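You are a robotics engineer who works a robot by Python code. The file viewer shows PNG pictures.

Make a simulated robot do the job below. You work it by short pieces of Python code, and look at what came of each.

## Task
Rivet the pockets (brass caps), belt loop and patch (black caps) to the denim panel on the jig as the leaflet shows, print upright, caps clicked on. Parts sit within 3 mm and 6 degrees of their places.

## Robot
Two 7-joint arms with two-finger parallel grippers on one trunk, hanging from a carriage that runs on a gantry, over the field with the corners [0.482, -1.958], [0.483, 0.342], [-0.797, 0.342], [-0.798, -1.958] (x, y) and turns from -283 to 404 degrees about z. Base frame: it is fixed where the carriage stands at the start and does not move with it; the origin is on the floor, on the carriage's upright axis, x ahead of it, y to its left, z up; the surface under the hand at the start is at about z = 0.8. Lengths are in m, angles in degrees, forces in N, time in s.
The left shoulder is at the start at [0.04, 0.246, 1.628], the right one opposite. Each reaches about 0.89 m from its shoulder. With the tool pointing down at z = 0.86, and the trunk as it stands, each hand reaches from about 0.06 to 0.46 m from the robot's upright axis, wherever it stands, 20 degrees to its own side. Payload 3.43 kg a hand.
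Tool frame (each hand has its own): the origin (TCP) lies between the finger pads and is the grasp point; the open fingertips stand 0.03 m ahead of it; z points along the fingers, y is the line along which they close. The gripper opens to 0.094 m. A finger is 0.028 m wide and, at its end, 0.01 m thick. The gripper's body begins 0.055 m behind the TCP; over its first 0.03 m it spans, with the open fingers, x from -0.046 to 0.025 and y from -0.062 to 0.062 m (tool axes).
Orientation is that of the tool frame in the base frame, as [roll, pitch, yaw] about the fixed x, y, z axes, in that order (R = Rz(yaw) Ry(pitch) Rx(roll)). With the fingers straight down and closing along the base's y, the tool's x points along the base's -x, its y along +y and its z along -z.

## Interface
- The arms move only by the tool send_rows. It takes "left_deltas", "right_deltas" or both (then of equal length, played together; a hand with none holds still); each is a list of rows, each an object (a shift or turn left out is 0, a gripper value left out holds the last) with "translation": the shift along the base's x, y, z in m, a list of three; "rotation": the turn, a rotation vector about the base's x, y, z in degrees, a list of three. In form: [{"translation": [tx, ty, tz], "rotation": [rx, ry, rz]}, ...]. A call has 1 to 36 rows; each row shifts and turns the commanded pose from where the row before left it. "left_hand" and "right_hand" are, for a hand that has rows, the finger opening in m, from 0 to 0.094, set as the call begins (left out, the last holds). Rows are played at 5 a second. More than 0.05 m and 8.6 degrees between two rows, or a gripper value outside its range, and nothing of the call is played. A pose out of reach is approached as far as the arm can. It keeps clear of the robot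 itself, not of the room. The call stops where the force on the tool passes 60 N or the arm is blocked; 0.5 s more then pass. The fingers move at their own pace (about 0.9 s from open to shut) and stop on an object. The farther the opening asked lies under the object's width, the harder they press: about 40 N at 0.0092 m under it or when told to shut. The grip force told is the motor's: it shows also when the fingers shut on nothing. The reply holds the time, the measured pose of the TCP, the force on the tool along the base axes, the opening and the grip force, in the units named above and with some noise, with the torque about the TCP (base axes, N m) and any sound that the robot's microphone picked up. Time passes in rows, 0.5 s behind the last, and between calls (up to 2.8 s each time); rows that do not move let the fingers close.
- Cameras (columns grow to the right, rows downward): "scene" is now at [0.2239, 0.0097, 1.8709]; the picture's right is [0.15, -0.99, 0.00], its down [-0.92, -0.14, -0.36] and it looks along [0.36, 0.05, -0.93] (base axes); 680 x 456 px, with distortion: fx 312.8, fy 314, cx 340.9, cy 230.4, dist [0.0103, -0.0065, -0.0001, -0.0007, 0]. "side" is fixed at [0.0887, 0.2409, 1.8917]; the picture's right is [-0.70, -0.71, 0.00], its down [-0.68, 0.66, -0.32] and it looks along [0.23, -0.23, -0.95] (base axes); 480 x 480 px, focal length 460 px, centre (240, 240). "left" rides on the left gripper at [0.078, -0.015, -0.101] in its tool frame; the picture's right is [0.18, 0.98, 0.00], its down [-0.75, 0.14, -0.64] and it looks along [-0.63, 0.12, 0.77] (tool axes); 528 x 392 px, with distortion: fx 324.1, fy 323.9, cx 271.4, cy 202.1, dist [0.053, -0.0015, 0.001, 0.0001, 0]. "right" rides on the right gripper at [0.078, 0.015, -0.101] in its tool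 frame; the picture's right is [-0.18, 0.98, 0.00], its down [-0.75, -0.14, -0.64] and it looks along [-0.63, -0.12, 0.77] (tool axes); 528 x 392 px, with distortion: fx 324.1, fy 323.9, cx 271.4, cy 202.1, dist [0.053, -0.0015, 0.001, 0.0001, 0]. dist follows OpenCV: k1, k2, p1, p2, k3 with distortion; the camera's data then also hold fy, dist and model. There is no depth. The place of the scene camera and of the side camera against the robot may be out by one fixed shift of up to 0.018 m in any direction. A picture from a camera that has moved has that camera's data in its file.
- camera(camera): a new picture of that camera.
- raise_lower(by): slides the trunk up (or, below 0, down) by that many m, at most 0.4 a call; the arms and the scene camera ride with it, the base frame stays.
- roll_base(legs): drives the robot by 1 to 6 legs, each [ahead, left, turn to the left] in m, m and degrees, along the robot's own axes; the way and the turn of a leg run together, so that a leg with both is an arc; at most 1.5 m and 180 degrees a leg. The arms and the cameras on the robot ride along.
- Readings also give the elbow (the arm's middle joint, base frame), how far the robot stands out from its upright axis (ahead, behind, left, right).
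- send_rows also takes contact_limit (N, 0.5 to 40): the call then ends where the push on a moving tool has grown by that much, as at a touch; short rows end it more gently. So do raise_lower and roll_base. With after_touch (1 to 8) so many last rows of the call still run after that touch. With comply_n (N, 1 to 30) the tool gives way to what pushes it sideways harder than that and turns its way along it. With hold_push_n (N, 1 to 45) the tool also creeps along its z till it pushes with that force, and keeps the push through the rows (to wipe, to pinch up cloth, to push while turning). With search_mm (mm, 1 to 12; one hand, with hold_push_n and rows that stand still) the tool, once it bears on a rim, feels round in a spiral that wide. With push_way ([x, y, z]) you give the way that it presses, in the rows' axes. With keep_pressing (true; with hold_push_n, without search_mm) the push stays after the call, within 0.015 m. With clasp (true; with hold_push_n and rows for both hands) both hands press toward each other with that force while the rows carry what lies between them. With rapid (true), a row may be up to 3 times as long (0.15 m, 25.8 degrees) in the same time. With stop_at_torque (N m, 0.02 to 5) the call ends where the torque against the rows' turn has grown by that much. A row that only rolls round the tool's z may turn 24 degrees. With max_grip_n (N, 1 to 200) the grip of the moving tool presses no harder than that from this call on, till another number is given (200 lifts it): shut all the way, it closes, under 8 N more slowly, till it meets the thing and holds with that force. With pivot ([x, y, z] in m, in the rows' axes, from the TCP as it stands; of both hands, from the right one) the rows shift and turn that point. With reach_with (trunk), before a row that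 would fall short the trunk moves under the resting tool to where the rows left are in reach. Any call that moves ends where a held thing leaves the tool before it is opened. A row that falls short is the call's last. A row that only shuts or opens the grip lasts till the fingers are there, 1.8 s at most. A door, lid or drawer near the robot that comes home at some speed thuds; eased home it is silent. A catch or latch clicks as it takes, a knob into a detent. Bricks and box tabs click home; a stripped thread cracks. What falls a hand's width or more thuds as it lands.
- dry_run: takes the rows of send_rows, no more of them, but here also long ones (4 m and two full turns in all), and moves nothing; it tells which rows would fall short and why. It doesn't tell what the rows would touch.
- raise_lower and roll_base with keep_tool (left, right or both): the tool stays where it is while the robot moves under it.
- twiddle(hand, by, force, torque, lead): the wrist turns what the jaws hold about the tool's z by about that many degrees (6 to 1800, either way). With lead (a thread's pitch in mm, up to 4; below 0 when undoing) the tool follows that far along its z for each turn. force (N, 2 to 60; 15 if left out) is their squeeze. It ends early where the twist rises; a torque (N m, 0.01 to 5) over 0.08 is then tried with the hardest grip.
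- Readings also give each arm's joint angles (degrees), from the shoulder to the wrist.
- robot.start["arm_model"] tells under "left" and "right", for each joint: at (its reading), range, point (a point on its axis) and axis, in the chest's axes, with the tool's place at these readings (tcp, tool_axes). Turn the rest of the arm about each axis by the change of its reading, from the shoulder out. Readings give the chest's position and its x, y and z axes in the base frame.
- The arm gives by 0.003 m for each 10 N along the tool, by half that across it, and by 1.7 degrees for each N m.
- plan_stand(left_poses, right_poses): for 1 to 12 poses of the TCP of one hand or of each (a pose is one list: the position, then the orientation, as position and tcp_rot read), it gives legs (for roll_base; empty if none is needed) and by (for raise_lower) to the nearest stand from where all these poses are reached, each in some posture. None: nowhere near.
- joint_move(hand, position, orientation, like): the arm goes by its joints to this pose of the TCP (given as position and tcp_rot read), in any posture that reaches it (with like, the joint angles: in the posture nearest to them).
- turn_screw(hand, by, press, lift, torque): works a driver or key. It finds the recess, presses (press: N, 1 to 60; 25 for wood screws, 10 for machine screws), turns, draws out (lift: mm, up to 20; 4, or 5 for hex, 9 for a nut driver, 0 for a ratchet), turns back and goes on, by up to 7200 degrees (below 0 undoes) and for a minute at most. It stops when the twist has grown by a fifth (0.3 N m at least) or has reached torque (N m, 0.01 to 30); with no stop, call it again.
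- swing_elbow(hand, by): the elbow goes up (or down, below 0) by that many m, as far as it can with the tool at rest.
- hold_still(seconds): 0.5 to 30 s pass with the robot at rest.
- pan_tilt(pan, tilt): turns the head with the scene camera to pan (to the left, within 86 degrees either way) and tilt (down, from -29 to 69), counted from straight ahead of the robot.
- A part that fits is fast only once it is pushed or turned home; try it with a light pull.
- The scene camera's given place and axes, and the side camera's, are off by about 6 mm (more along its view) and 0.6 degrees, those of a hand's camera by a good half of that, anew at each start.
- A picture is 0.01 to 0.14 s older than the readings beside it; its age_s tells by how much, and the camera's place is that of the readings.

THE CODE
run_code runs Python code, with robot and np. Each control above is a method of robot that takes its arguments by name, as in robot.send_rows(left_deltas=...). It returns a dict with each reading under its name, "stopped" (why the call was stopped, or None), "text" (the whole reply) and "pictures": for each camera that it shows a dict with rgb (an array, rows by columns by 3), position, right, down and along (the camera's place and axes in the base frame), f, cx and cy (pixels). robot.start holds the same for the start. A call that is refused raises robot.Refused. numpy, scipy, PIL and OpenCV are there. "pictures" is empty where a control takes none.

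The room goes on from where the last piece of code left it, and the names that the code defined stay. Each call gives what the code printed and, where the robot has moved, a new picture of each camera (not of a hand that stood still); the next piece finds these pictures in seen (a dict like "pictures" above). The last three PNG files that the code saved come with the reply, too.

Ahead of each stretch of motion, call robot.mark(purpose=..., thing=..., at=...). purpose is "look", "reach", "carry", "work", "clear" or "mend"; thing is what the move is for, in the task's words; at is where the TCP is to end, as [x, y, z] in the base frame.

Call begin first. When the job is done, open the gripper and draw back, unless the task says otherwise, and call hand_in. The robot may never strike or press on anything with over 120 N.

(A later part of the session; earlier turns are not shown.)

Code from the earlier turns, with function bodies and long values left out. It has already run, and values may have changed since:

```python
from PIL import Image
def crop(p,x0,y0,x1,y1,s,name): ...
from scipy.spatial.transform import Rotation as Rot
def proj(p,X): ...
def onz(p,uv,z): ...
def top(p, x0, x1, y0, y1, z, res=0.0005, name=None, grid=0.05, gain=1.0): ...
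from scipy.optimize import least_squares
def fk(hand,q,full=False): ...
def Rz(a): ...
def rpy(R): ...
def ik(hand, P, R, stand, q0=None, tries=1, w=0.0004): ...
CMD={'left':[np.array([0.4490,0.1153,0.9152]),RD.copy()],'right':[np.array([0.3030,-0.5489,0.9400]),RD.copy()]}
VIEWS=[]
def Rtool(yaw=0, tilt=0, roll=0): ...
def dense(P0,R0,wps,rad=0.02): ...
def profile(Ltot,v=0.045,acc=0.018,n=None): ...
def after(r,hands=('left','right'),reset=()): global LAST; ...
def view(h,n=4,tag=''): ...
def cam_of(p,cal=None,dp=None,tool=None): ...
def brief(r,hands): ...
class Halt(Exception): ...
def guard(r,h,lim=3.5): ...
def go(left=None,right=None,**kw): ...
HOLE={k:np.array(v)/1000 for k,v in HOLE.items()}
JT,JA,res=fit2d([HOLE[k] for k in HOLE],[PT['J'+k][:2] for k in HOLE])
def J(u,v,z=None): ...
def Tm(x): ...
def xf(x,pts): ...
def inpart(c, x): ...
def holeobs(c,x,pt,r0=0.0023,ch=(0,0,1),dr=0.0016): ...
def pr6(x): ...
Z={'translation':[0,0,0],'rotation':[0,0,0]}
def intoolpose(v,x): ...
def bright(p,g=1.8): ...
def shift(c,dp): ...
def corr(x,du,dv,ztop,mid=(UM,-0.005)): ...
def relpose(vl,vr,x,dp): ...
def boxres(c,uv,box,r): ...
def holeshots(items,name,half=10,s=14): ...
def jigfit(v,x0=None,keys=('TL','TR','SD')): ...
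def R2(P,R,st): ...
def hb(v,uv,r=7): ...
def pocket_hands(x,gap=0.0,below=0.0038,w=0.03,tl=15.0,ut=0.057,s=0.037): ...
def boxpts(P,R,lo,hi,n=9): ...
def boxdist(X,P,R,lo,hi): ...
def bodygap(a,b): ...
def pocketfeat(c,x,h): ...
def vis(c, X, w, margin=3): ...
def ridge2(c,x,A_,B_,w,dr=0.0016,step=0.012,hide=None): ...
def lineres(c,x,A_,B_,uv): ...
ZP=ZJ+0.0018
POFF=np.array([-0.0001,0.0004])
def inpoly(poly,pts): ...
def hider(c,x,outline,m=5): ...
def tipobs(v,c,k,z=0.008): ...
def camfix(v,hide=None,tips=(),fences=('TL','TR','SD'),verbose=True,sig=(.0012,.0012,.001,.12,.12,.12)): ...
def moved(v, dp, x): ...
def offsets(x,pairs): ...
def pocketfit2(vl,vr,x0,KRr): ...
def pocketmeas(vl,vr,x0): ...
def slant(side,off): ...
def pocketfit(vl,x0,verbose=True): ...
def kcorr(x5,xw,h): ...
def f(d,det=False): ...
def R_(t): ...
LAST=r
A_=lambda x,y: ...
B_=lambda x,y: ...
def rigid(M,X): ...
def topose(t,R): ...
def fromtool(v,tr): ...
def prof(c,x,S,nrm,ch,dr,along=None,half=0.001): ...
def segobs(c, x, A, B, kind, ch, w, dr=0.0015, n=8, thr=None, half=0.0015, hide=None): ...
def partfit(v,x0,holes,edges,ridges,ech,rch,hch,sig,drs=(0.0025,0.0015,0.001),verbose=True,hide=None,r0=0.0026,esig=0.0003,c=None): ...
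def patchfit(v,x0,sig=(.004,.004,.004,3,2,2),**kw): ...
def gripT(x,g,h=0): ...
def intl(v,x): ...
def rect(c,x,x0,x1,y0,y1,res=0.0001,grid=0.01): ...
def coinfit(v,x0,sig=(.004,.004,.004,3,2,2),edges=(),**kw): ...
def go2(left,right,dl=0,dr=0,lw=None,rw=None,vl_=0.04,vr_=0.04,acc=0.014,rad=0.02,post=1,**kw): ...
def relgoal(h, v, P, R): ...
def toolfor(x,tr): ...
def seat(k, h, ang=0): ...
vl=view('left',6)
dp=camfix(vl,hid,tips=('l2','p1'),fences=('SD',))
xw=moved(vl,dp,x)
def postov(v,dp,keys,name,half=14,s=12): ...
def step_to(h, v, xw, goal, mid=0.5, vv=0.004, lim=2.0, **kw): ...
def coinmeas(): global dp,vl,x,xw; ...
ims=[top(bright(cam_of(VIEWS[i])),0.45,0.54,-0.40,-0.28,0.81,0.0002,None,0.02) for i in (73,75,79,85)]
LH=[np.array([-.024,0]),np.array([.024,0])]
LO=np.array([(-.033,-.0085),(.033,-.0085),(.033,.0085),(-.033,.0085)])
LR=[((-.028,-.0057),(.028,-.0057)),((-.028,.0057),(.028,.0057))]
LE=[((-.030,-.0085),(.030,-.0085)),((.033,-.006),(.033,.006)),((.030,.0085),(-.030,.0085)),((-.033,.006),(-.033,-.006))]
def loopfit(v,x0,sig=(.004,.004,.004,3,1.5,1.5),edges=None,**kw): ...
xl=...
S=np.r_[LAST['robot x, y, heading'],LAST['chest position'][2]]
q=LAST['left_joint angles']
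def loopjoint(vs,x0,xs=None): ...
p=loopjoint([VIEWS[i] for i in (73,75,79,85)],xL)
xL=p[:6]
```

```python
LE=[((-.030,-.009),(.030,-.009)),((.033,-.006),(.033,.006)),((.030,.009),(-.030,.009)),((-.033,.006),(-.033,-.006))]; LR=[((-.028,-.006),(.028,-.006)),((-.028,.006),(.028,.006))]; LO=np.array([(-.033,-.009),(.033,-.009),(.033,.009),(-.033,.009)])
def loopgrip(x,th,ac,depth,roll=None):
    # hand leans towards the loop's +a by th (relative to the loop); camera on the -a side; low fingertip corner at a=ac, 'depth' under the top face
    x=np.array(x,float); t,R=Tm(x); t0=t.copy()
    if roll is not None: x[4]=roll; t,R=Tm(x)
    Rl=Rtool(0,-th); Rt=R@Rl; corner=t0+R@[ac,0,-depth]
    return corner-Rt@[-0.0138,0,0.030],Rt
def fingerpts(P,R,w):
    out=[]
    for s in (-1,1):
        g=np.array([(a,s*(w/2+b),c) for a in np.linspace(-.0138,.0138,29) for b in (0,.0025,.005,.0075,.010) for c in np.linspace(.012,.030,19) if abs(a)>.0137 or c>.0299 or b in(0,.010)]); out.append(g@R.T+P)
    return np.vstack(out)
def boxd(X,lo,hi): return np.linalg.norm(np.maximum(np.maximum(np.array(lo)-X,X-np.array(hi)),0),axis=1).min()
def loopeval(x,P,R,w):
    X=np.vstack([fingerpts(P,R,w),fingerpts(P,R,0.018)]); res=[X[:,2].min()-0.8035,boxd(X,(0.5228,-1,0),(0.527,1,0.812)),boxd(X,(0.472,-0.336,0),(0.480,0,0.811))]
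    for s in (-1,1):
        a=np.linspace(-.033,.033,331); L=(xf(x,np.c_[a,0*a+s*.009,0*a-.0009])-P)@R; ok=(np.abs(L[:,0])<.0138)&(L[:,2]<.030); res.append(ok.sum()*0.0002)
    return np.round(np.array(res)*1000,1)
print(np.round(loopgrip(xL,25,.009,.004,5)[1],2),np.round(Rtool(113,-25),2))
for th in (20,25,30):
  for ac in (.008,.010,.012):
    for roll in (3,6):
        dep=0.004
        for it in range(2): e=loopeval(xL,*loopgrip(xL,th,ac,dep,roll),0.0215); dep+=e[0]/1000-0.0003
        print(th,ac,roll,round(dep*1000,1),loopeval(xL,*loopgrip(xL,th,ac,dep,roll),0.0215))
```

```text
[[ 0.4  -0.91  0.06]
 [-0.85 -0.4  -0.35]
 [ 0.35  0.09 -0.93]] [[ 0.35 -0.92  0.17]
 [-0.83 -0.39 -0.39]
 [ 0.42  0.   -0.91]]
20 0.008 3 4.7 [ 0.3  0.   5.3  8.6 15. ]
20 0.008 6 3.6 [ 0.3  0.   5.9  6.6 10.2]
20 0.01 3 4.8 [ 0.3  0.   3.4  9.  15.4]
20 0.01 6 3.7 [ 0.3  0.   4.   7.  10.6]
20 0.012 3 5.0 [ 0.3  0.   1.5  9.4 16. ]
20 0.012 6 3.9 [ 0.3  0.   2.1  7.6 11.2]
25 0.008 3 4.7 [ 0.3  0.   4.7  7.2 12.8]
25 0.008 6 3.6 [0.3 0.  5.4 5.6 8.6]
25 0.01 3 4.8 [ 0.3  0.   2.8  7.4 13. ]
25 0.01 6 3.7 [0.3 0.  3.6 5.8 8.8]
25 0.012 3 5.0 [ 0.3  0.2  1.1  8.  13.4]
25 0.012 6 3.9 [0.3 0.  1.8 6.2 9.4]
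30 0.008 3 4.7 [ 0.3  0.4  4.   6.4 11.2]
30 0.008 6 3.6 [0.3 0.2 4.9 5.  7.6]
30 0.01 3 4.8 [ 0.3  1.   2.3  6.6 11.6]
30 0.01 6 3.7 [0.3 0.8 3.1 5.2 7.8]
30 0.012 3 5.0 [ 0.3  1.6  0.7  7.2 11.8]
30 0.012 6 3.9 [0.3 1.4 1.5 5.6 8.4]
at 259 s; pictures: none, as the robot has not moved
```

```python
for th in (35,40,45):
  for ac in (.007,.0085,.010):
    for roll in (2,5):
        dep=0.004
        for it in range(2): e=loopeval(xL,*loopgrip(xL,th,ac,dep,roll),0.021); dep+=e[0]/1000-0.0004
        print(th,ac,roll,round(dep*1000,1),loopeval(xL,*loopgrip(xL,th,ac,dep,roll),0.021))
Pg,Rg=loopgrip(xL,40,.0085,.0043,3); print(Pg,rpy(Rg))
q=LAST['left_joint angles']; print(ik('left',Pg,Rg,S,[50,25,-95,73,-33,-14,-124]))
xs=np.r_[J(.063,.063,ZP+.004),JA+90,0,0]; Ps,Rs=loopgrip(xs,40,.0085,.0043); print(Ps,ik('left',Ps,Rs,S,[27,72,-100,51,13,36,-110]))
```

```text
35 0.007 2 4.9 [ 0.4  1.5  3.9  6.  11. ]
35 0.007 5 3.8 [0.4 1.3 4.9 4.6 7.8]
35 0.0085 2 5.0 [ 0.4  2.   2.6  6.2 11.2]
35 0.0085 5 3.9 [0.4 1.8 3.6 4.8 8. ]
35 0.01 2 5.1 [ 0.4  2.5  1.5  6.4 11.4]
35 0.01 5 4.0 [0.4 2.2 2.4 5.  8.2]
40 0.007 2 4.9 [ 0.4  2.4  3.1  5.8 10.6]
40 0.007 5 3.8 [0.4 2.1 4.2 4.4 7.4]
40 0.0085 2 5.0 [ 0.4  2.9  2.   5.8 10.8]
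40 0.0085 5 3.9 [0.4 2.6 3.  4.6 7.6]
40 0.01 2 5.1 [ 0.4  3.4  0.8  6.  11. ]
40 0.01 5 4.0 [0.4 3.2 1.9 5.  7.6]
45 0.007 2 4.9 [ 0.4  3.1  2.3  5.6 10.4]
45 0.007 5 3.8 [0.4 2.9 3.5 4.4 7.4]
45 0.0085 2 5.0 [ 0.4  3.7  1.2  5.8 10.6]
45 0.0085 5 3.9 [0.4 3.4 2.4 4.6 7.6]
45 0.01 2 5.1 [ 0.4  4.2  0.2  6.  10.8]
45 0.01 5 4.0 [0.4 3.9 1.4 4.8 7.8]
[ 0.49494479 -0.32983078  0.83767425] [176.31964774 -35.46227652 -64.56694157]
(array([  48.44148649,   27.05539019,  -96.09363933,   71.55000564,
        -23.08441177,   -4.2610027 , -125.68556975]), np.float64(1.8680086710568973e-07), np.float64(46.31443025019482))
[0.31105972 0.2973348  0.84432505] (array([   9.87534791,   65.752658  ,  -82.65853443,   38.09294831,
         24.68649105,   46.95857054, -106.63739673]), np.float64(1.984520764047587e-07), np.float64(36.09294831455638))
at 259 s; pictures: none, as the robot has not moved
```

```python
GLp=dict(th=38,ac=.0083,depth=.0047,roll=2.5)
Pg,Rg=loopgrip(xL,**GLp); print(loopeval(xL,Pg,Rg,0.021))
P0,R0=CMD['left']
r=go(left=[(P0+[0,0,0.03],R0)],v=0.012,acc=0.005); guard(r,'left')
vq2=view('left',4)
robot.mark(purpose='reach',thing='belt loop',at=[float(a) for a in Pg])
P0,R0=CMD['left']
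w=[(P0+[0.01,-0.03,0.05],Rz(10)@R0),(np.array([0.42,-0.08,0.94]),Rtool(45,-15)),(Pg+[0,0.01,0.06],Rg),(Pg+[0,0,0.016],Rg)]
r=go(left=w,lw=0.021,v=0.045,acc=0.012,rad=0.03,post=1); guard(r,'left'); print(r['left_elbow'],r['chest position'])
vl=view('left',6); xL2=loopfit(vl,xL,sig=(.004,.004,.004,2,1,0.7)); crop(bright(vl),0,0,528,392,2,'a.png')
```

```text
[ 0.5  2.5  2.6  5.6 10.2]
left t 259.9 pos [0.3651, 0.2192, 0.8744] rot [-179.6, -0.1, 147.3] F [-0.3, -0.8, 0.4] T [0.02, 0.01, 0.02] w 0.0754 g 0.1 q [  66   70 -120   72  -38    6   65]
Traceback (most recent call last):
  File "code115", line 10, in <module>
    r=go(left=w,lw=0.021,v=0.045,acc=0.012,rad=0.03,post=1); guard(r,'left'); print(r['left_elbow'],r['chest position'])
  File "code39", line 7, in go
    if 'every row is in reach' not in d or 'fall short' in d: raise Halt(d)
                                                              ^^^^^^^^^^^^^
Halt: left hand would fall short: row 14, 15, 16, 17, 18, 19, 20, 21 (row 14: joint 5, 7 at its end (1 is at the shoulder); short by 0.007 m and 2.0 degrees; another posture of the arm reaches the last pose; with reach_with the robot looks for a place from which the rows are in reach)
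at 260 s; pictures: scene, left, side
```

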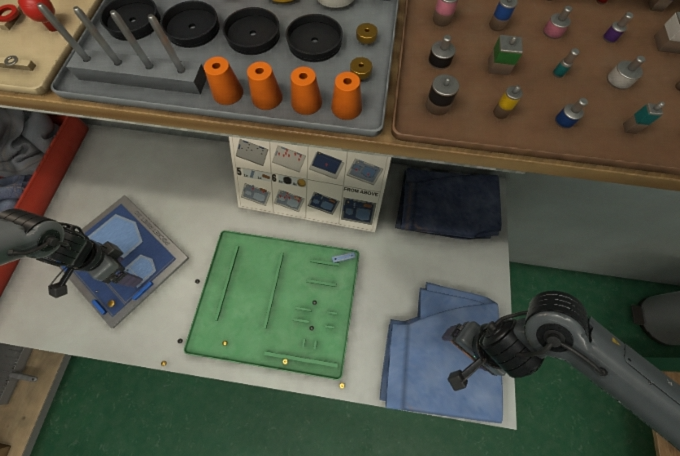

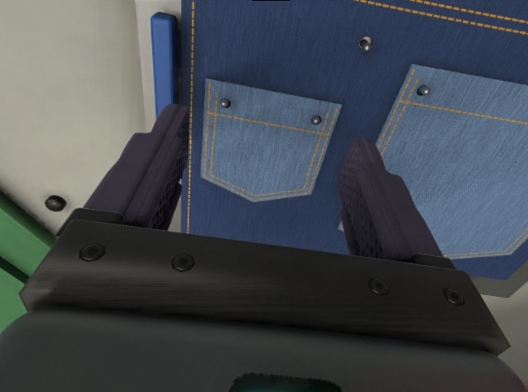

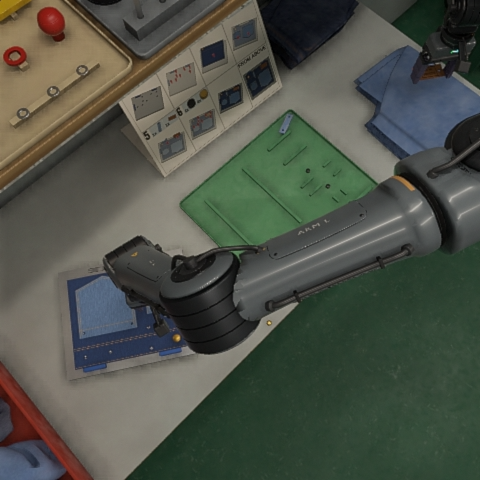

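```python
P0,R0=CMD['left']
w=[(P0+[0.005,-0.05,0.045],Rtool(-55)),(np.array([0.40,0.0,0.94]),Rtool(-125,-5)),(np.array([0.46,-0.2,0.93]),Rtool(-200,-20)),(Pg+[0,0.005,0.05],Rg),(Pg+[0,0,0.016],Rg)]
at,L=dense(P0,R0,w,0.03); print(L,len(profile(L,0.047,0.014)))
r=go(left=w,lw=0.021,v=0.047,acc=0.014,rad=0.03,post=1); guard(r,'left'); print(r['left_elbow'],r['chest position'])
vl=view('left',6); xL2=loopfit(vl,xL,sig=(.004,.004,.004,2,1,0.7)); crop(bright(vl),0,0,528,392,2,'a.png')
```

```text
1.2552116871890393 31
left t 266.4 pos [0.4955, -0.3306, 0.8531] rot [177.1, -33.7, -65.0] F [0.5, -0.3, 0.2] T [-0.02, 0.01, -0.01] w 0.0213 g 0.0 q [  66   23 -124   76  -10   -2 -105]
[0.348, -0.0216, 1.2844] [0.0238, -0.3724, 1.4351]
[0.5000 -0.3444 0.8086 | 113.29 9.70 -4.58] sd [0.08 0.08 0.45 0.13 0.97 0.68] holes 2 lines [(2, 0.11), (7, 0.0), (8, -0.08), (8, 0.05), (4, -0.04), (8, -0.01)] rms 0.30
at 266 s; pictures: scene, left, side, a.png
```

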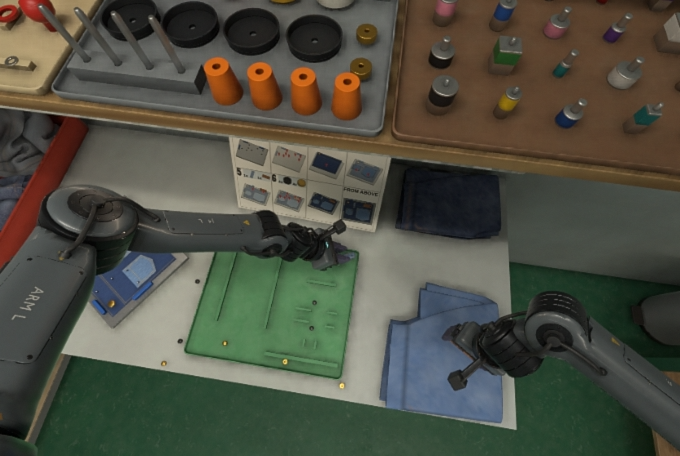

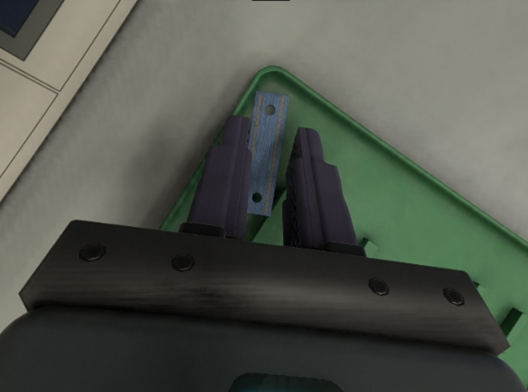

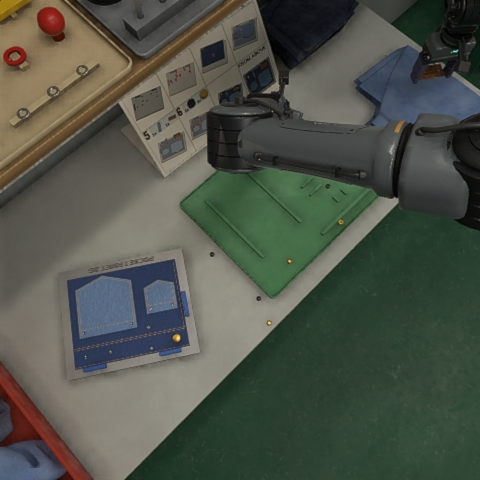

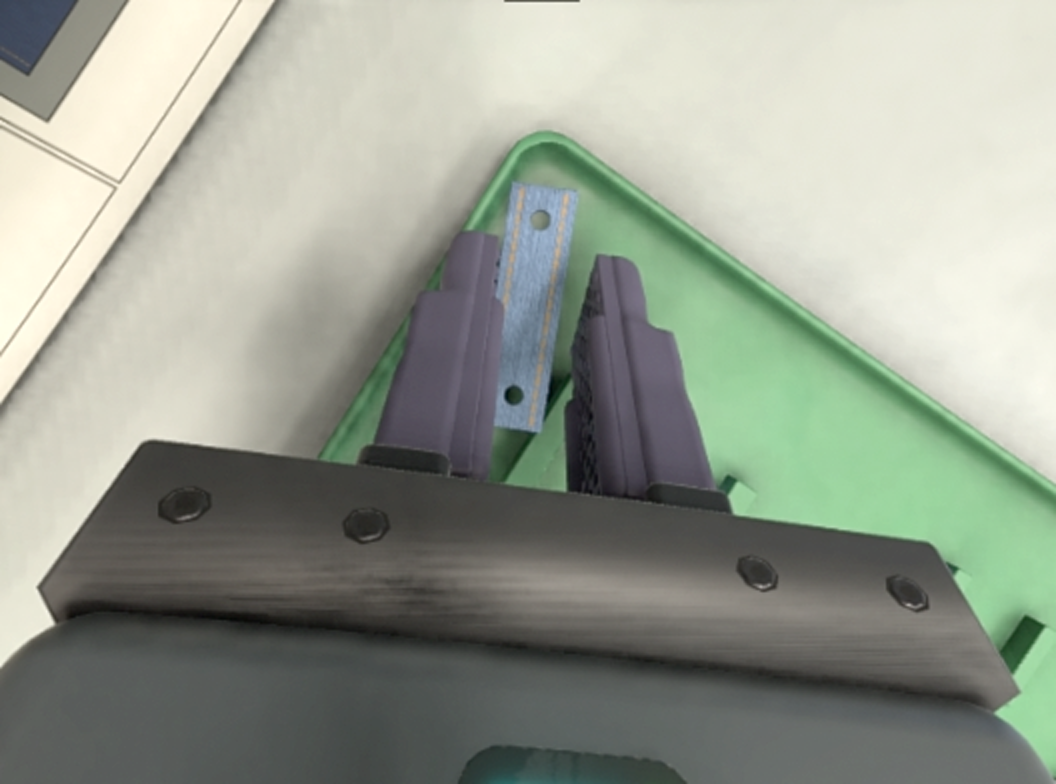

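```python
def looperr(v,x):
    c=cam_of(v); P,R=loopgrip(x,**GLp); e=Tm(np.r_[x[:4],0,0])[1].T@(P-c['P']); print('to go a,b,z',np.round(e*1000,2),'turn',np.round(np.degrees(Rot.from_matrix(R@c['R'].T).as_rotvec()),2)); return e
looperr(vl,xL2)
Pg,Rg=relgoal('left',vl,*loopgrip(xL2,**GLp))
r=go(left=[(Pg+[0,0,0.007],Rg)],v=0.004,acc=0.0015,post=1,contact_limit=2.0)
vl=view('left',6); xL3=loopfit(vl,xL2,sig=(.003,.003,.002,2,1,0.7)); e=looperr(vl,xL3); crop(bright(vl),170,50,370,260,4,'a.png')
```

```text
to go a,b,z [ -0.69  -0.34 -15.45] turn [ 0.22  0.19 -0.01]
left t 267.8 pos [0.4942, -0.3304, 0.8455] rot [177.1, -33.5, -65.0] F [-0.4, 0.3, 0.2] T [0.02, 0.0, 0.03] w 0.0213 g 0.1 q [  64   22 -124   74  -10   -2 -105]
[0.4993 -0.3448 0.8087 | 113.21 9.78 -4.80] sd [0.08 0.08 0.42 0.13 0.97 0.67] holes 2 lines [(2, 0.09), (7, 0.01), (7, -0.1), (8, 0.07), (6, -0.05), (8, 0.0)] rms 0.35
to go a,b,z [-2.21  0.02 -7.6 ] turn [ 0.25  0.24 -0.14]
at 268 s; pictures: scene, left, side, a.png
```

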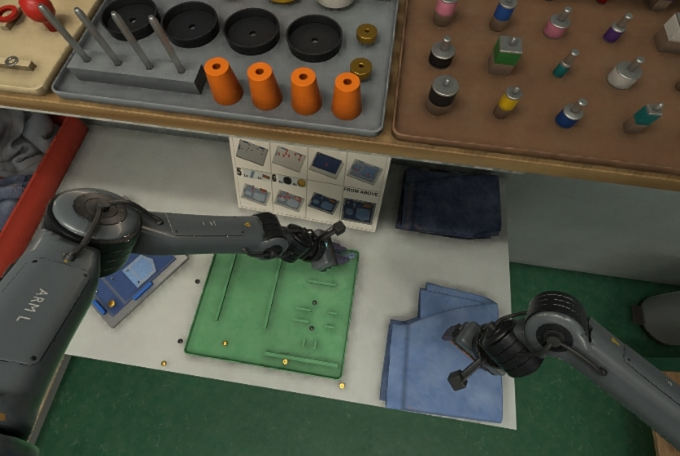

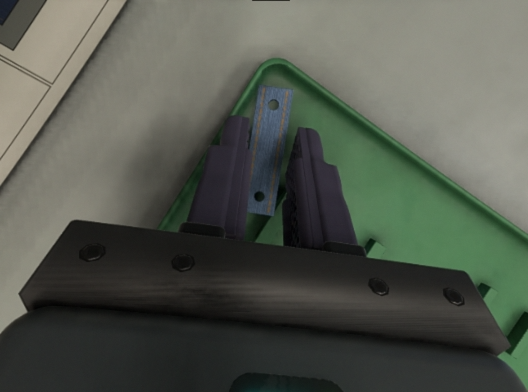

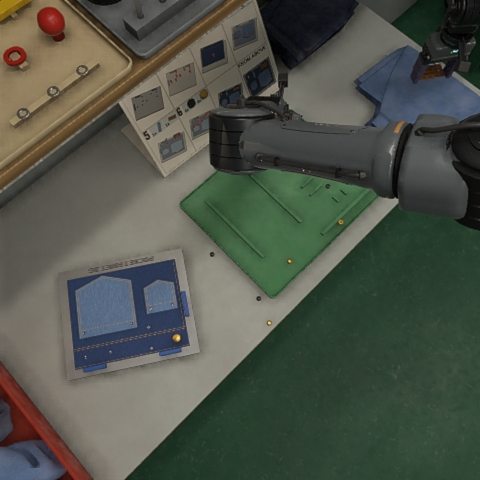

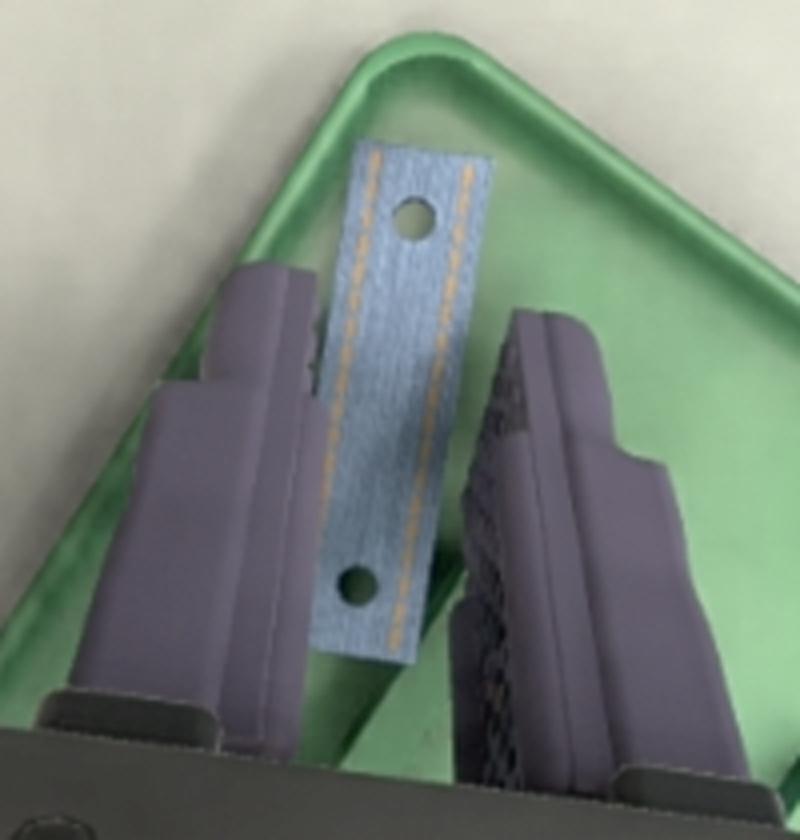

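```python
Ra=Tm(np.r_[xL3[:4],0,0])[1]; P0,R0=CMD['left']; d=Ra@np.array([-0.0017,0,0])
r=go(left=[(P0+d+[0,0,-0.002],R0),(P0+d+[0,0,-0.0076],R0)],v=0.002,acc=0.001,rad=0.002,post=2,contact_limit=2.0); print(r.get('left_mean force'))
vl=view('left',6); xL4=loopfit(vl,xL3,sig=(.003,.003,.002,2,1,0.7)); e=looperr(vl,xL4); crop(bright(vl),170,50,370,260,4,'a.png')
c=cam_of(vl); print(loopeval(xL,c['P']+xL[:3]-xL4[:3],c['R'],0.021))
```

```text
left t 269.8 pos [0.4964, -0.331, 0.8371] rot [177.1, -33.5, -65.0] F [0.3, -0.4, -0.3] T [0.01, 0.04, 0.0] w 0.0213 g 0.1 q [  64   21 -124   73   -9   -1 -105]
[-0.04, 0.33, -0.14]
[0.5010 -0.3440 0.8089 | 113.23 9.99 -4.85] sd [0.08 0.09 0.42 0.14 0.98 0.67] holes 2 lines [(2, 0.11), (6, 0.0), (8, -0.04), (8, 0.04), (4, -0.03), (7, -0.01)] rms 0.33
to go a,b,z [-0.25 -0.88  0.48] turn [ 0.34  0.21 -0.12]
[ 0.1  3.   2.3  6.4 11.2]
at 270 s; pictures: scene, left, side, a.png
```

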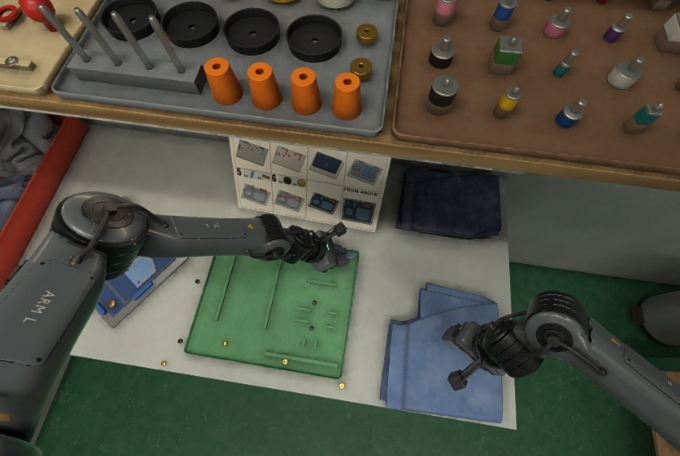

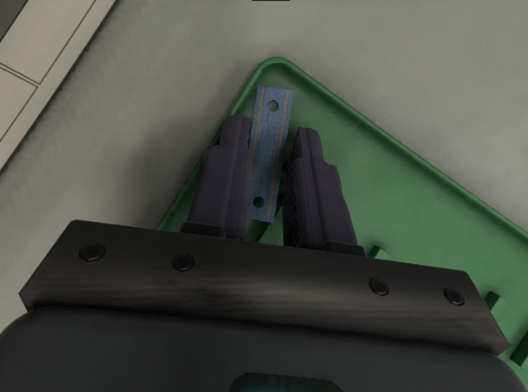

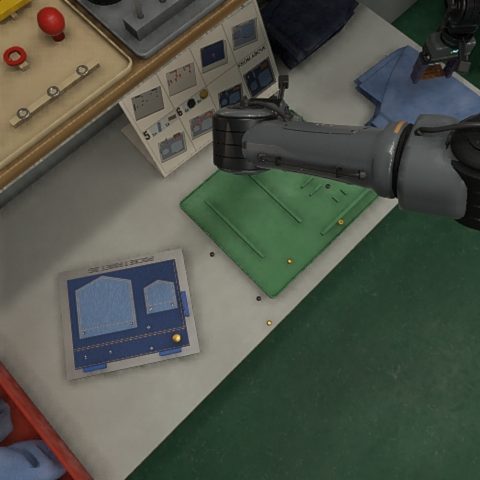

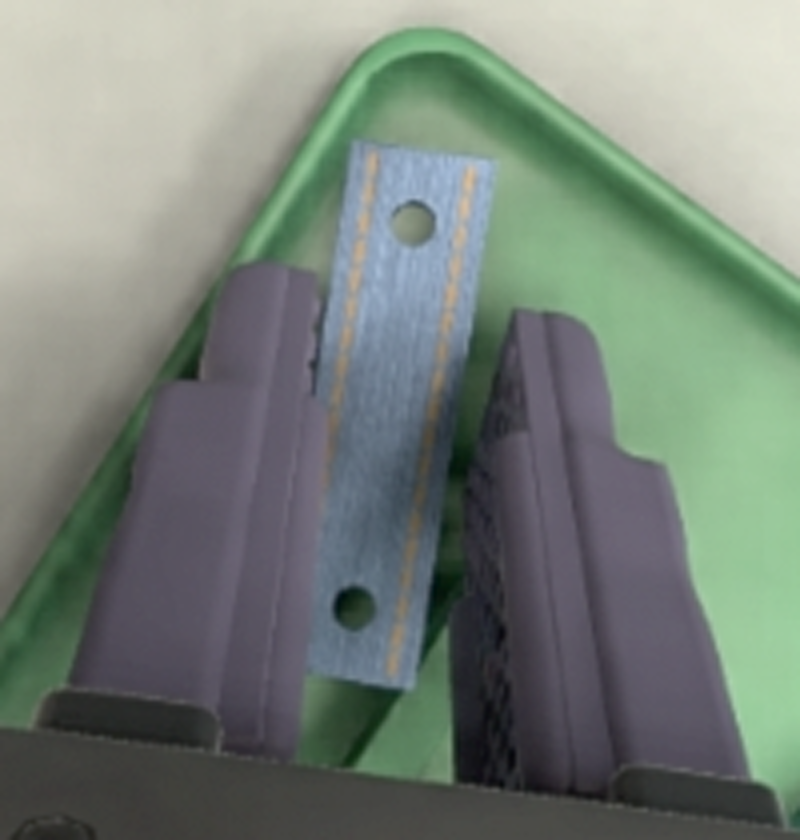

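```python
r=robot.send_rows(left_deltas=[Z]*3,left_hand=0.008,max_grip_n=10); after(r); brief(r,['left'])
if r['left_grasp_force']<5 or r['left_gripper_width']<0.015: raise Halt('no grip')
vl=view('left',4); xL5=loopfit(vl,xL4,sig=(.003,.003,.002,2,4,1.5)); LL=intoolpose(vl,xL5)
robot.mark(purpose='carry',thing='belt loop',at=[0.311,0.297,0.845])
P0,R0=CMD['left']
r=go(left=[(P0+[-0.001,0,0.02],R0)],v=0.007,acc=0.002); guard(r,'left')
vl=view('left',6); xL6=loopfit(vl,fromtool(vl,LL),sig=(.003,.003,.002,2,4,1.5)); crop(bright(vl),170,50,370,260,4,'a.png')
Image.fromarray(rect(cam_of(vl),xL6,-0.045,0.045,-0.02,0.02,0.0001)).save('b.png')
```

```text
left t 271.2 pos [0.4963, -0.3312, 0.8371] rot [177.4, -33.0, -65.1] F [1.2, 0.3, 0.1] T [0.0, 0.02, -0.05] w 0.0168 g 8.1 q [  64   21 -124   73  -10   -2 -105]
[0.5006 -0.3441 0.8082 | 113.32 10.48 -5.13] sd [0.12 0.11 0.55 0.2  2.78 1.28] holes 2 lines [(2, 0.08), (6, 0.01), (3, -0.04), (8, 0.04), (3, -0.04), (6, -0.0)] rms 0.28
left t 273.0 pos [0.4945, -0.3299, 0.8576] rot [177.4, -33.0, -65.1] F [-0.2, -0.1, -0.5] T [-0.03, -0.02, 0.01] w 0.0168 g 8.3 q [  66   23 -124   77  -11   -4 -104]
[0.4985 -0.3429 0.8289 | 113.48 10.55 -5.18] sd [0.12 0.11 0.55 0.21 2.76 1.27] holes 2 lines [(2, 0.03), (6, 0.02), (3, -0.33), (8, 0.0), (3, -0.03), (6, -0.03)] rms 0.49
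at 273 s; pictures: scene, left, side, a.png, b.png
```

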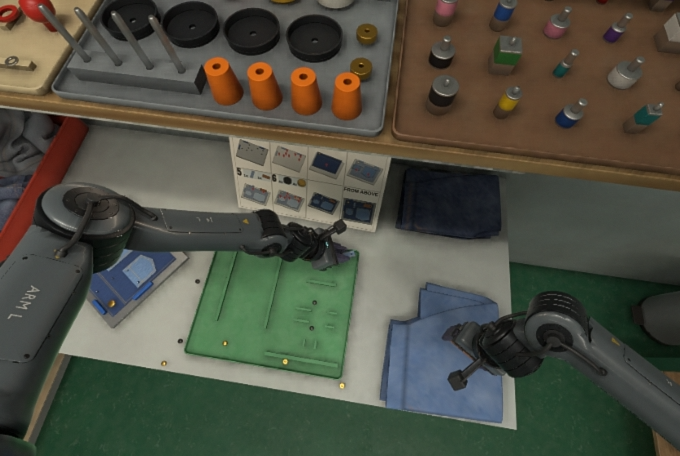

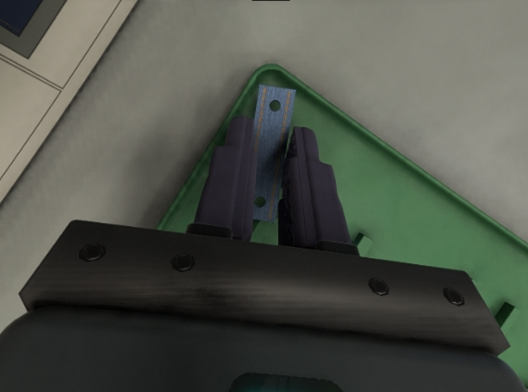

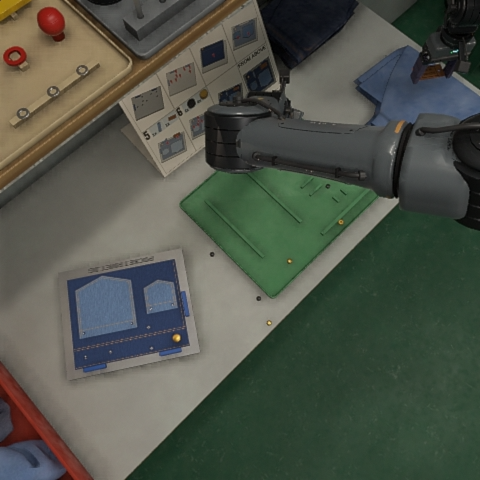

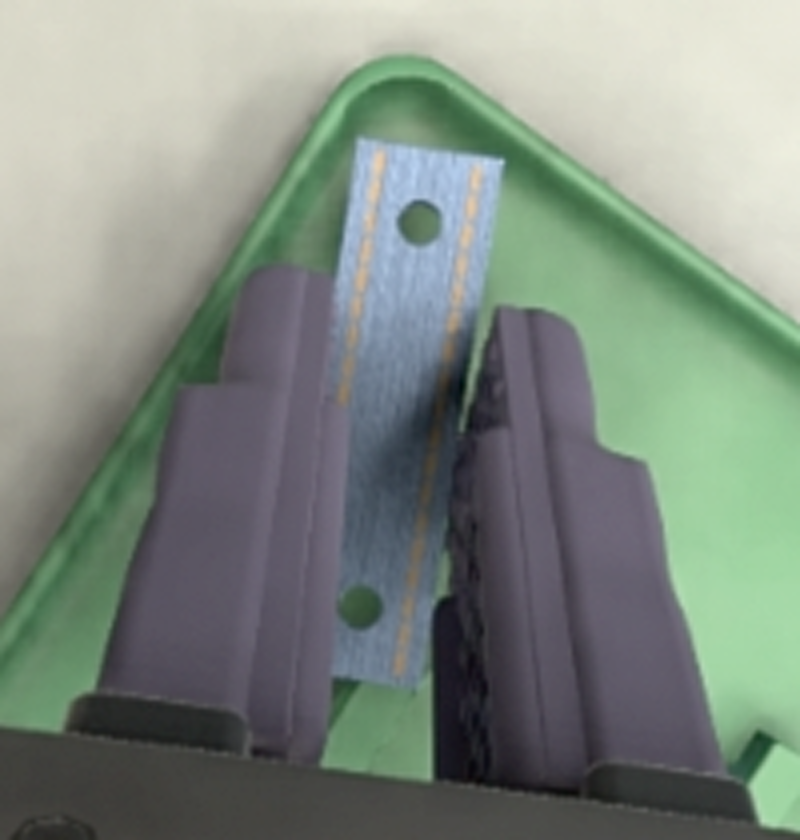

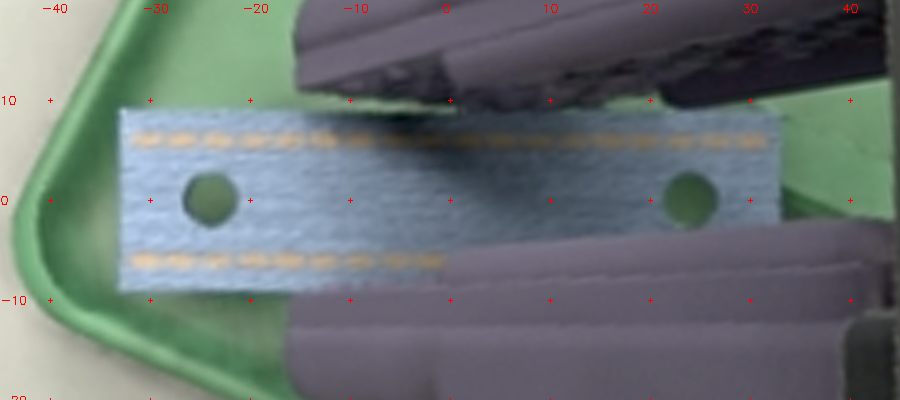

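```python
LL=intoolpose(vl,xL6); MIDL=(HOLE['l1']+HOLE['l2'])/2
def seatL(h,roll=6.0): return np.r_[J(*(MIDL+POFF),ZP+h),JA+90,roll,0]
Pj,Rj=toolfor(seatL(0.020),LL); print(Pj,rpy(Rj),Rj[:,1].round(3)); print('corner below top',xf(seatL(0.02),[0,0])[0][2]-fingerpts(Pj,Rj,0.017)[:,2].min())
robot.mark(purpose='carry',thing='belt loop',at=[float(a) for a in toolfor(seatL(0.006),LL)[0]])
P0,R0=CMD['left']
w=[(P0+[-0.01,0.03,0.04],R0),(Pj+[0.015,-0.04,0.04],Rj),(Pj,Rj)]
r=go(left=w,v=0.04,acc=0.008,rad=0.03,post=1); guard(r,'left'); print(r['left_elbow'],r['chest position'])
vl=view('left',6); x=loopfit(vl,fromtool(vl,LL),sig=(.003,.003,.001,2,2,1.)); crop(bright(vl),0,0,528,392,2,'a.png')
```

```text
[0.31086684 0.29588804 0.85919848] [-177.01303855  -38.16457689  -34.10756526] [-0.533 -0.845 -0.041]
corner below top 0.006415170007194826
left t 277.8 pos [0.3108, 0.2962, 0.8584] rot [-176.8, -38.2, -34.3] F [-0.1, 0.2, 0.9] T [0.01, 0.01, 0.03] w 0.0168 g 7.8 q [  24   69 -114   43   42   35  -92]
[0.1169, 0.1792, 1.2908] [0.0211, -0.3722, 1.433]
[0.3245 0.2887 0.8317 | 147.43 5.49 -0.16] sd [0.09 0.07 0.44 0.13 1.79 0.9 ] holes 2 lines [(2, 0.01), (6, 0.0), (3, -0.33), (8, 0.0), (3, -0.04), (8, -0.01)] rms 0.48
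at 278 s; pictures: scene, left, side, a.png
```

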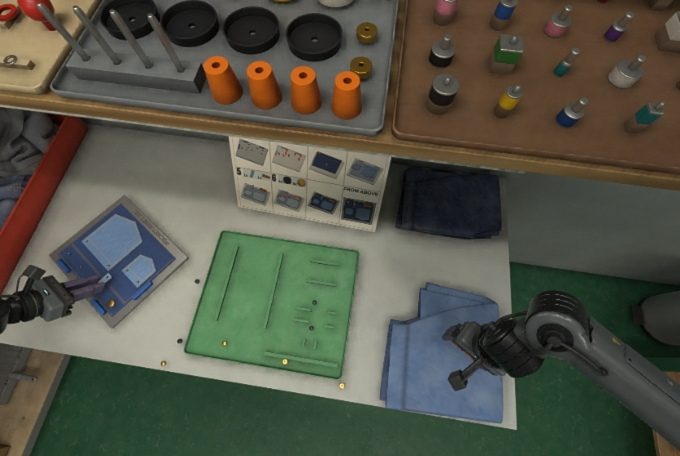

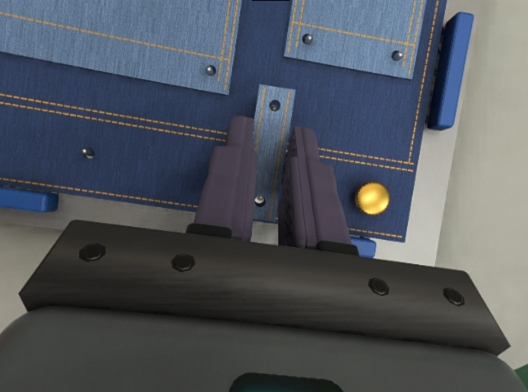

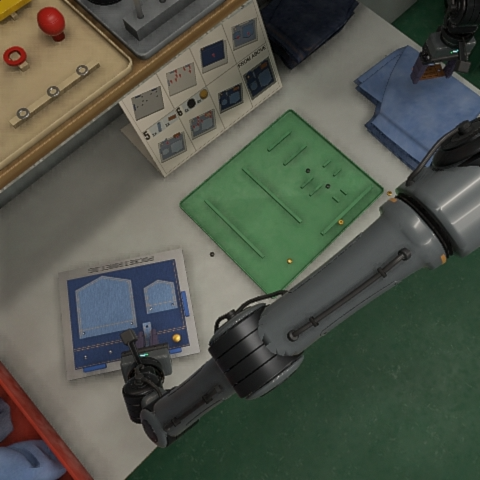

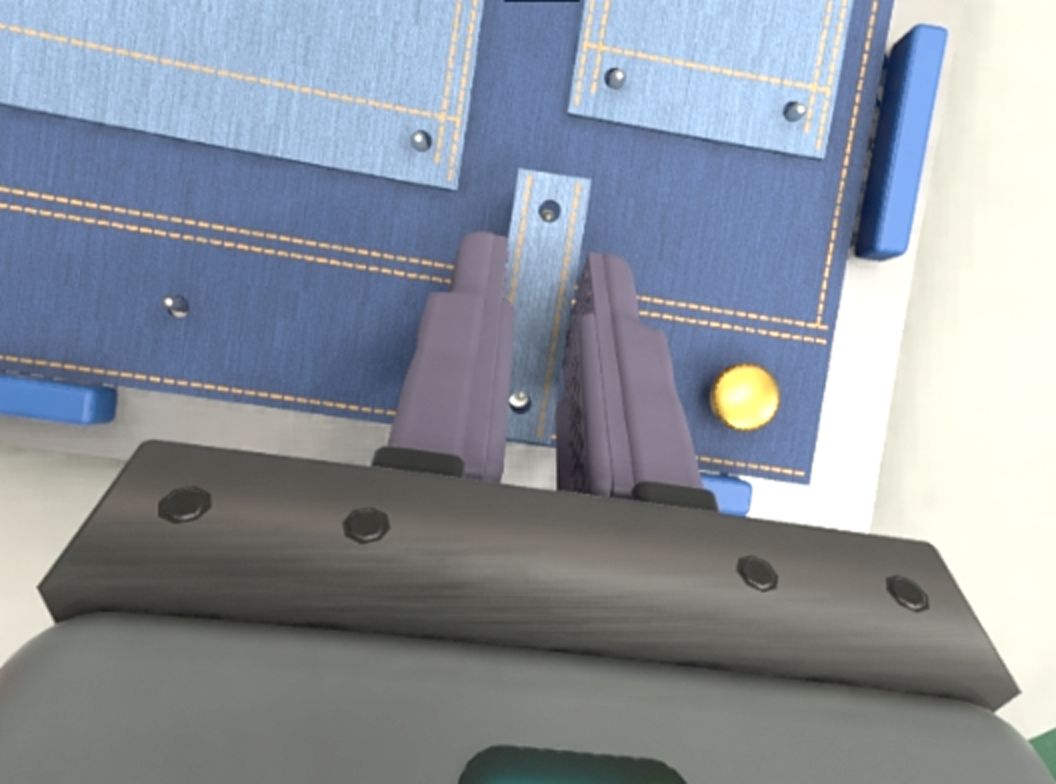

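```python
def loopmeas():
    global vl,x,dp,xw
    x=fromtool(vl,LL); dp=camfix(vl,hider(cam_of(vl),x,LO),tips=('c1','c2','p1','t1'),fences=('SD',))
    xw=moved(vl,dp,x); print(pr6(xw))
    for h,k in zip(LH,('l2','l1')): print('  ',k,np.round(Rz(-JA)@(xf(xw,h)[0]-J(*(HOLE[k]+POFF),ZP))*1000,1))
    postov(vl,dp,('c1','p1','l2','l1'),'a.png')
    c=cam_of(vl); print('holes px',[np.round(proj(c,xf(x,h))[0],1) for h in LH])
loopmeas()
```

```text
camfix left [-0.77  0.89  0.1  -0.03  0.02 -0.03] [(9, 0.2), (11, -0.2), (11, -0.1), (7, -0.8), (68, 0.1), (2, 0.1), (2, 0.1), (2, -0.7), (2, -0.3)]
[0.3235 0.2897 0.8320 | 147.32 5.96 0.02]
   l2 [ 0.3  2.2 19.2]
   l1 [ 0.4  2.2 19.2]
holes px [array([274.3, 105.2]), array([259.6, 201.4])]
at 278 s; pictures: a.png
```

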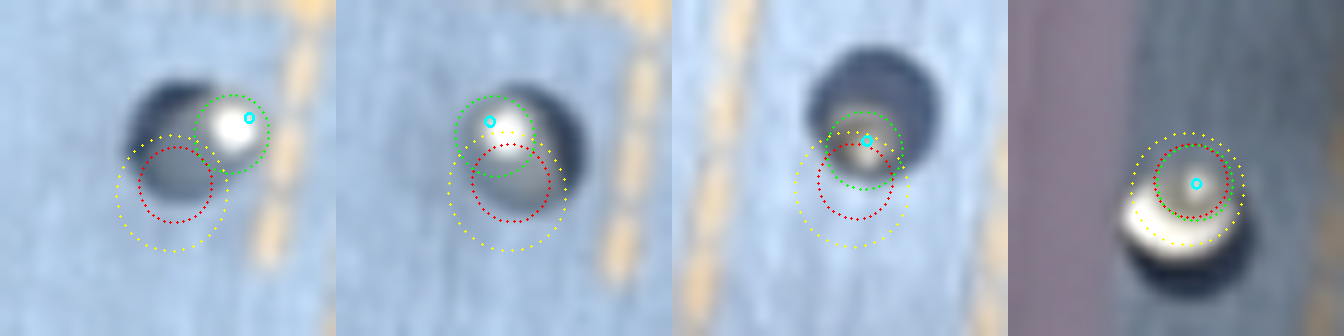

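```python
g=seatL(0.0108,roll=7.5); g[:3]+=Rz(JA)@[0,0.0003,0]
r=step_to('left',vl,xw,g); print(r.get('left_mean force'))
vl=view('left',6); loopmeas()
```

```text
left t 279.6 pos [0.3117, 0.2969, 0.8507] rot [-178.3, -38.1, -33.3] F [0.3, -0.1, 0.2] T [-0.01, -0.01, -0.02] w 0.0168 g 7.6 q [  22   65 -112   36   44   37  -87]
[0.28, -0.16, 0.55]
camfix left [-0.16  0.58 -0.18 -0.03  0.02 -0.03] [(9, 0.2), (10, -0.2), (10, -0.1), (7, -0.8), (70, 0.1), (2, 0.1), (2, -0.0), (2, -0.6), (2, -0.2)]
[0.3253 0.2893 0.8239 | 147.36 7.09 -0.09]
   l2 [ 1.   0.5 11.1]
   l1 [ 1.   0.5 11.2]
holes px [array([274.3, 105.2]), array([259.6, 201.4])]
at 280 s; pictures: scene, left, side, a.png
```

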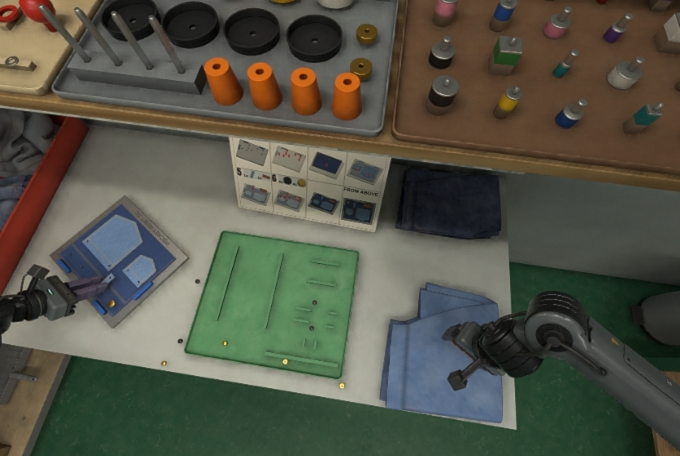

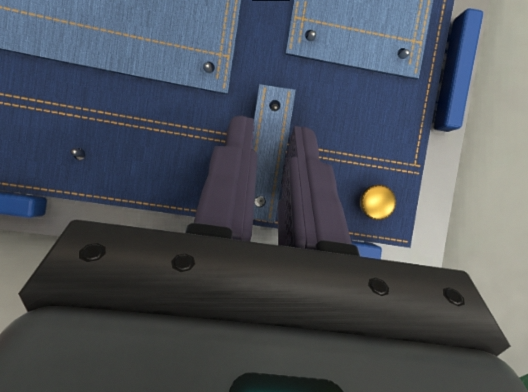

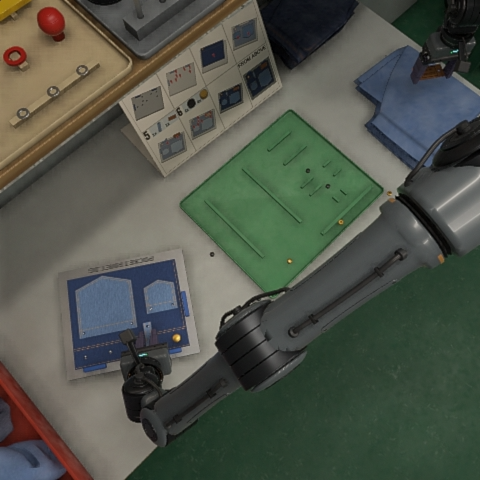

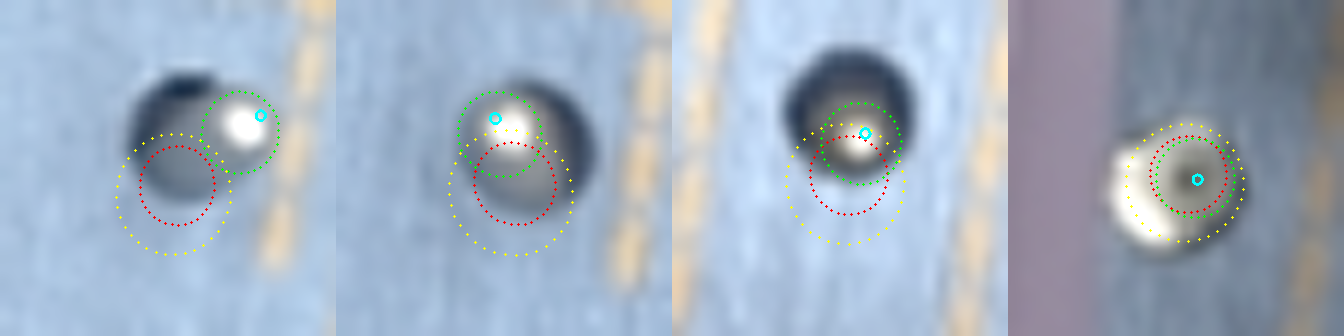

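```python
g=seatL(0.0064,roll=7.1); g[:3]+=Rz(JA)@[0.0005,0.0001,0]; g[3:]=xw[3:]
r=step_to('left',vl,xw,g,mid=0.15,vv=0.002); print(r.get('left_mean force'))
vl=view('left',6); loopmeas()
```

```text
left t 281.1 pos [0.3121, 0.2958, 0.8464] rot [-178.9, -38.4, -33.2] F [-0.3, -0.2, 1.6] T [-0.05, -0.04, -0.01] w 0.0168 g 7.5 q [  19   63 -109   32   45   39  -86]
STOPPED stopped in row 5 (left hand): the force on the tool changed by as much as was asked; the commanded pose now li
None
camfix left [ 0.16  1.43 -0.85 -0.03  0.02  0.09] [(8, 0.2), (11, -0.2), (10, -0.1), (7, -0.9), (70, 0.1), (2, 0.2), (2, -0.1), (2, -0.6), (2, -0.2)]
[0.3255 0.2890 0.8197 | 147.35 7.49 0.25]
   l2 [0.8 0.1 7. ]
   l1 [0.9 0.1 6.8]
holes px [array([274.3, 105.2]), array([259.6, 201.4])]
at 281 s; pictures: scene, left, side, a.png
```

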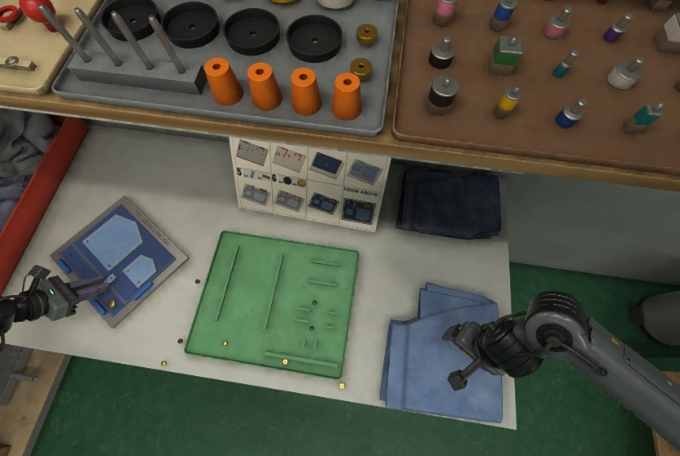

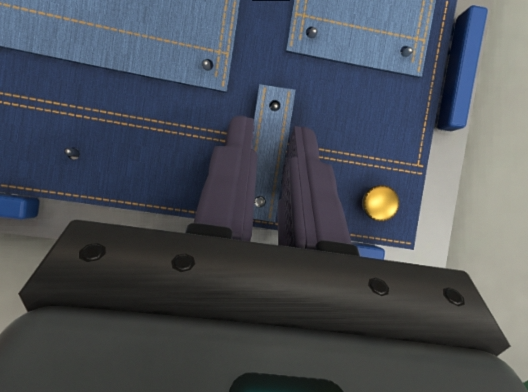

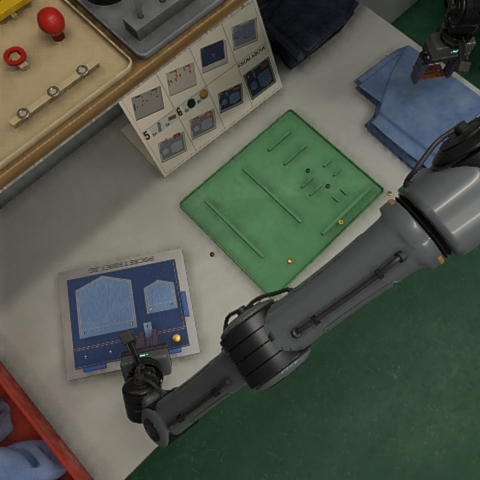

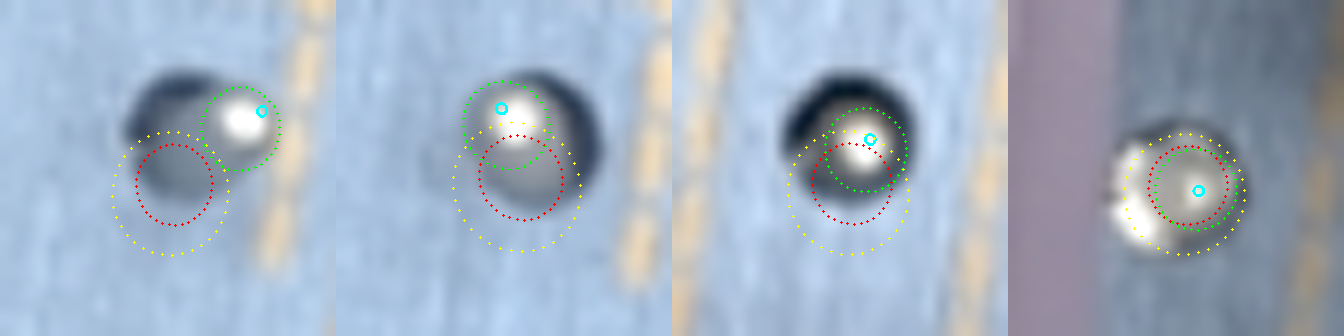

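```python
robot.mark(purpose='clear',thing='belt loop',at=[float(a) for a in CMD['left'][0]+[0,0,0.04]])
r=go(left=[(CMD['left'][0]+[0,0,0.0006],CMD['left'][1])],lw=0.024,post=2)
vl=view('left',6); vLp=vl; x=loopfit(vl,np.r_[fromtool(vl,LL)[:3]-[0,0,0.004],JA+90,0,0],sig=(.003,.003,.003,2,2,1.)); print(pr6(moved(vl,dp,x)))
crop(bright(vl),150,10,450,260,4,'a.png')
```

```text
left t 282.1 pos [0.3117, 0.2953, 0.847] rot [-178.8, -38.4, -33.2] F [1.1, 0.1, -0.8] T [-0.01, 0.02, 0.01] w 0.0244 g 0.1 q [  19   63 -109   32   45   39  -86]
[0.3257 0.2875 0.8150 | 147.52 -0.18 -0.16] sd [0.09 0.07 0.43 0.12 1.72 0.87] holes 2 lines [(8, 0.21), (8, -0.09), (8, -0.03), (8, 0.03), (8, -0.05), (8, -0.03)] rms 0.64
[0.3258 0.2889 0.8141 | 147.61 -0.15 -0.16]
at 282 s; pictures: scene, left, side, a.png
```

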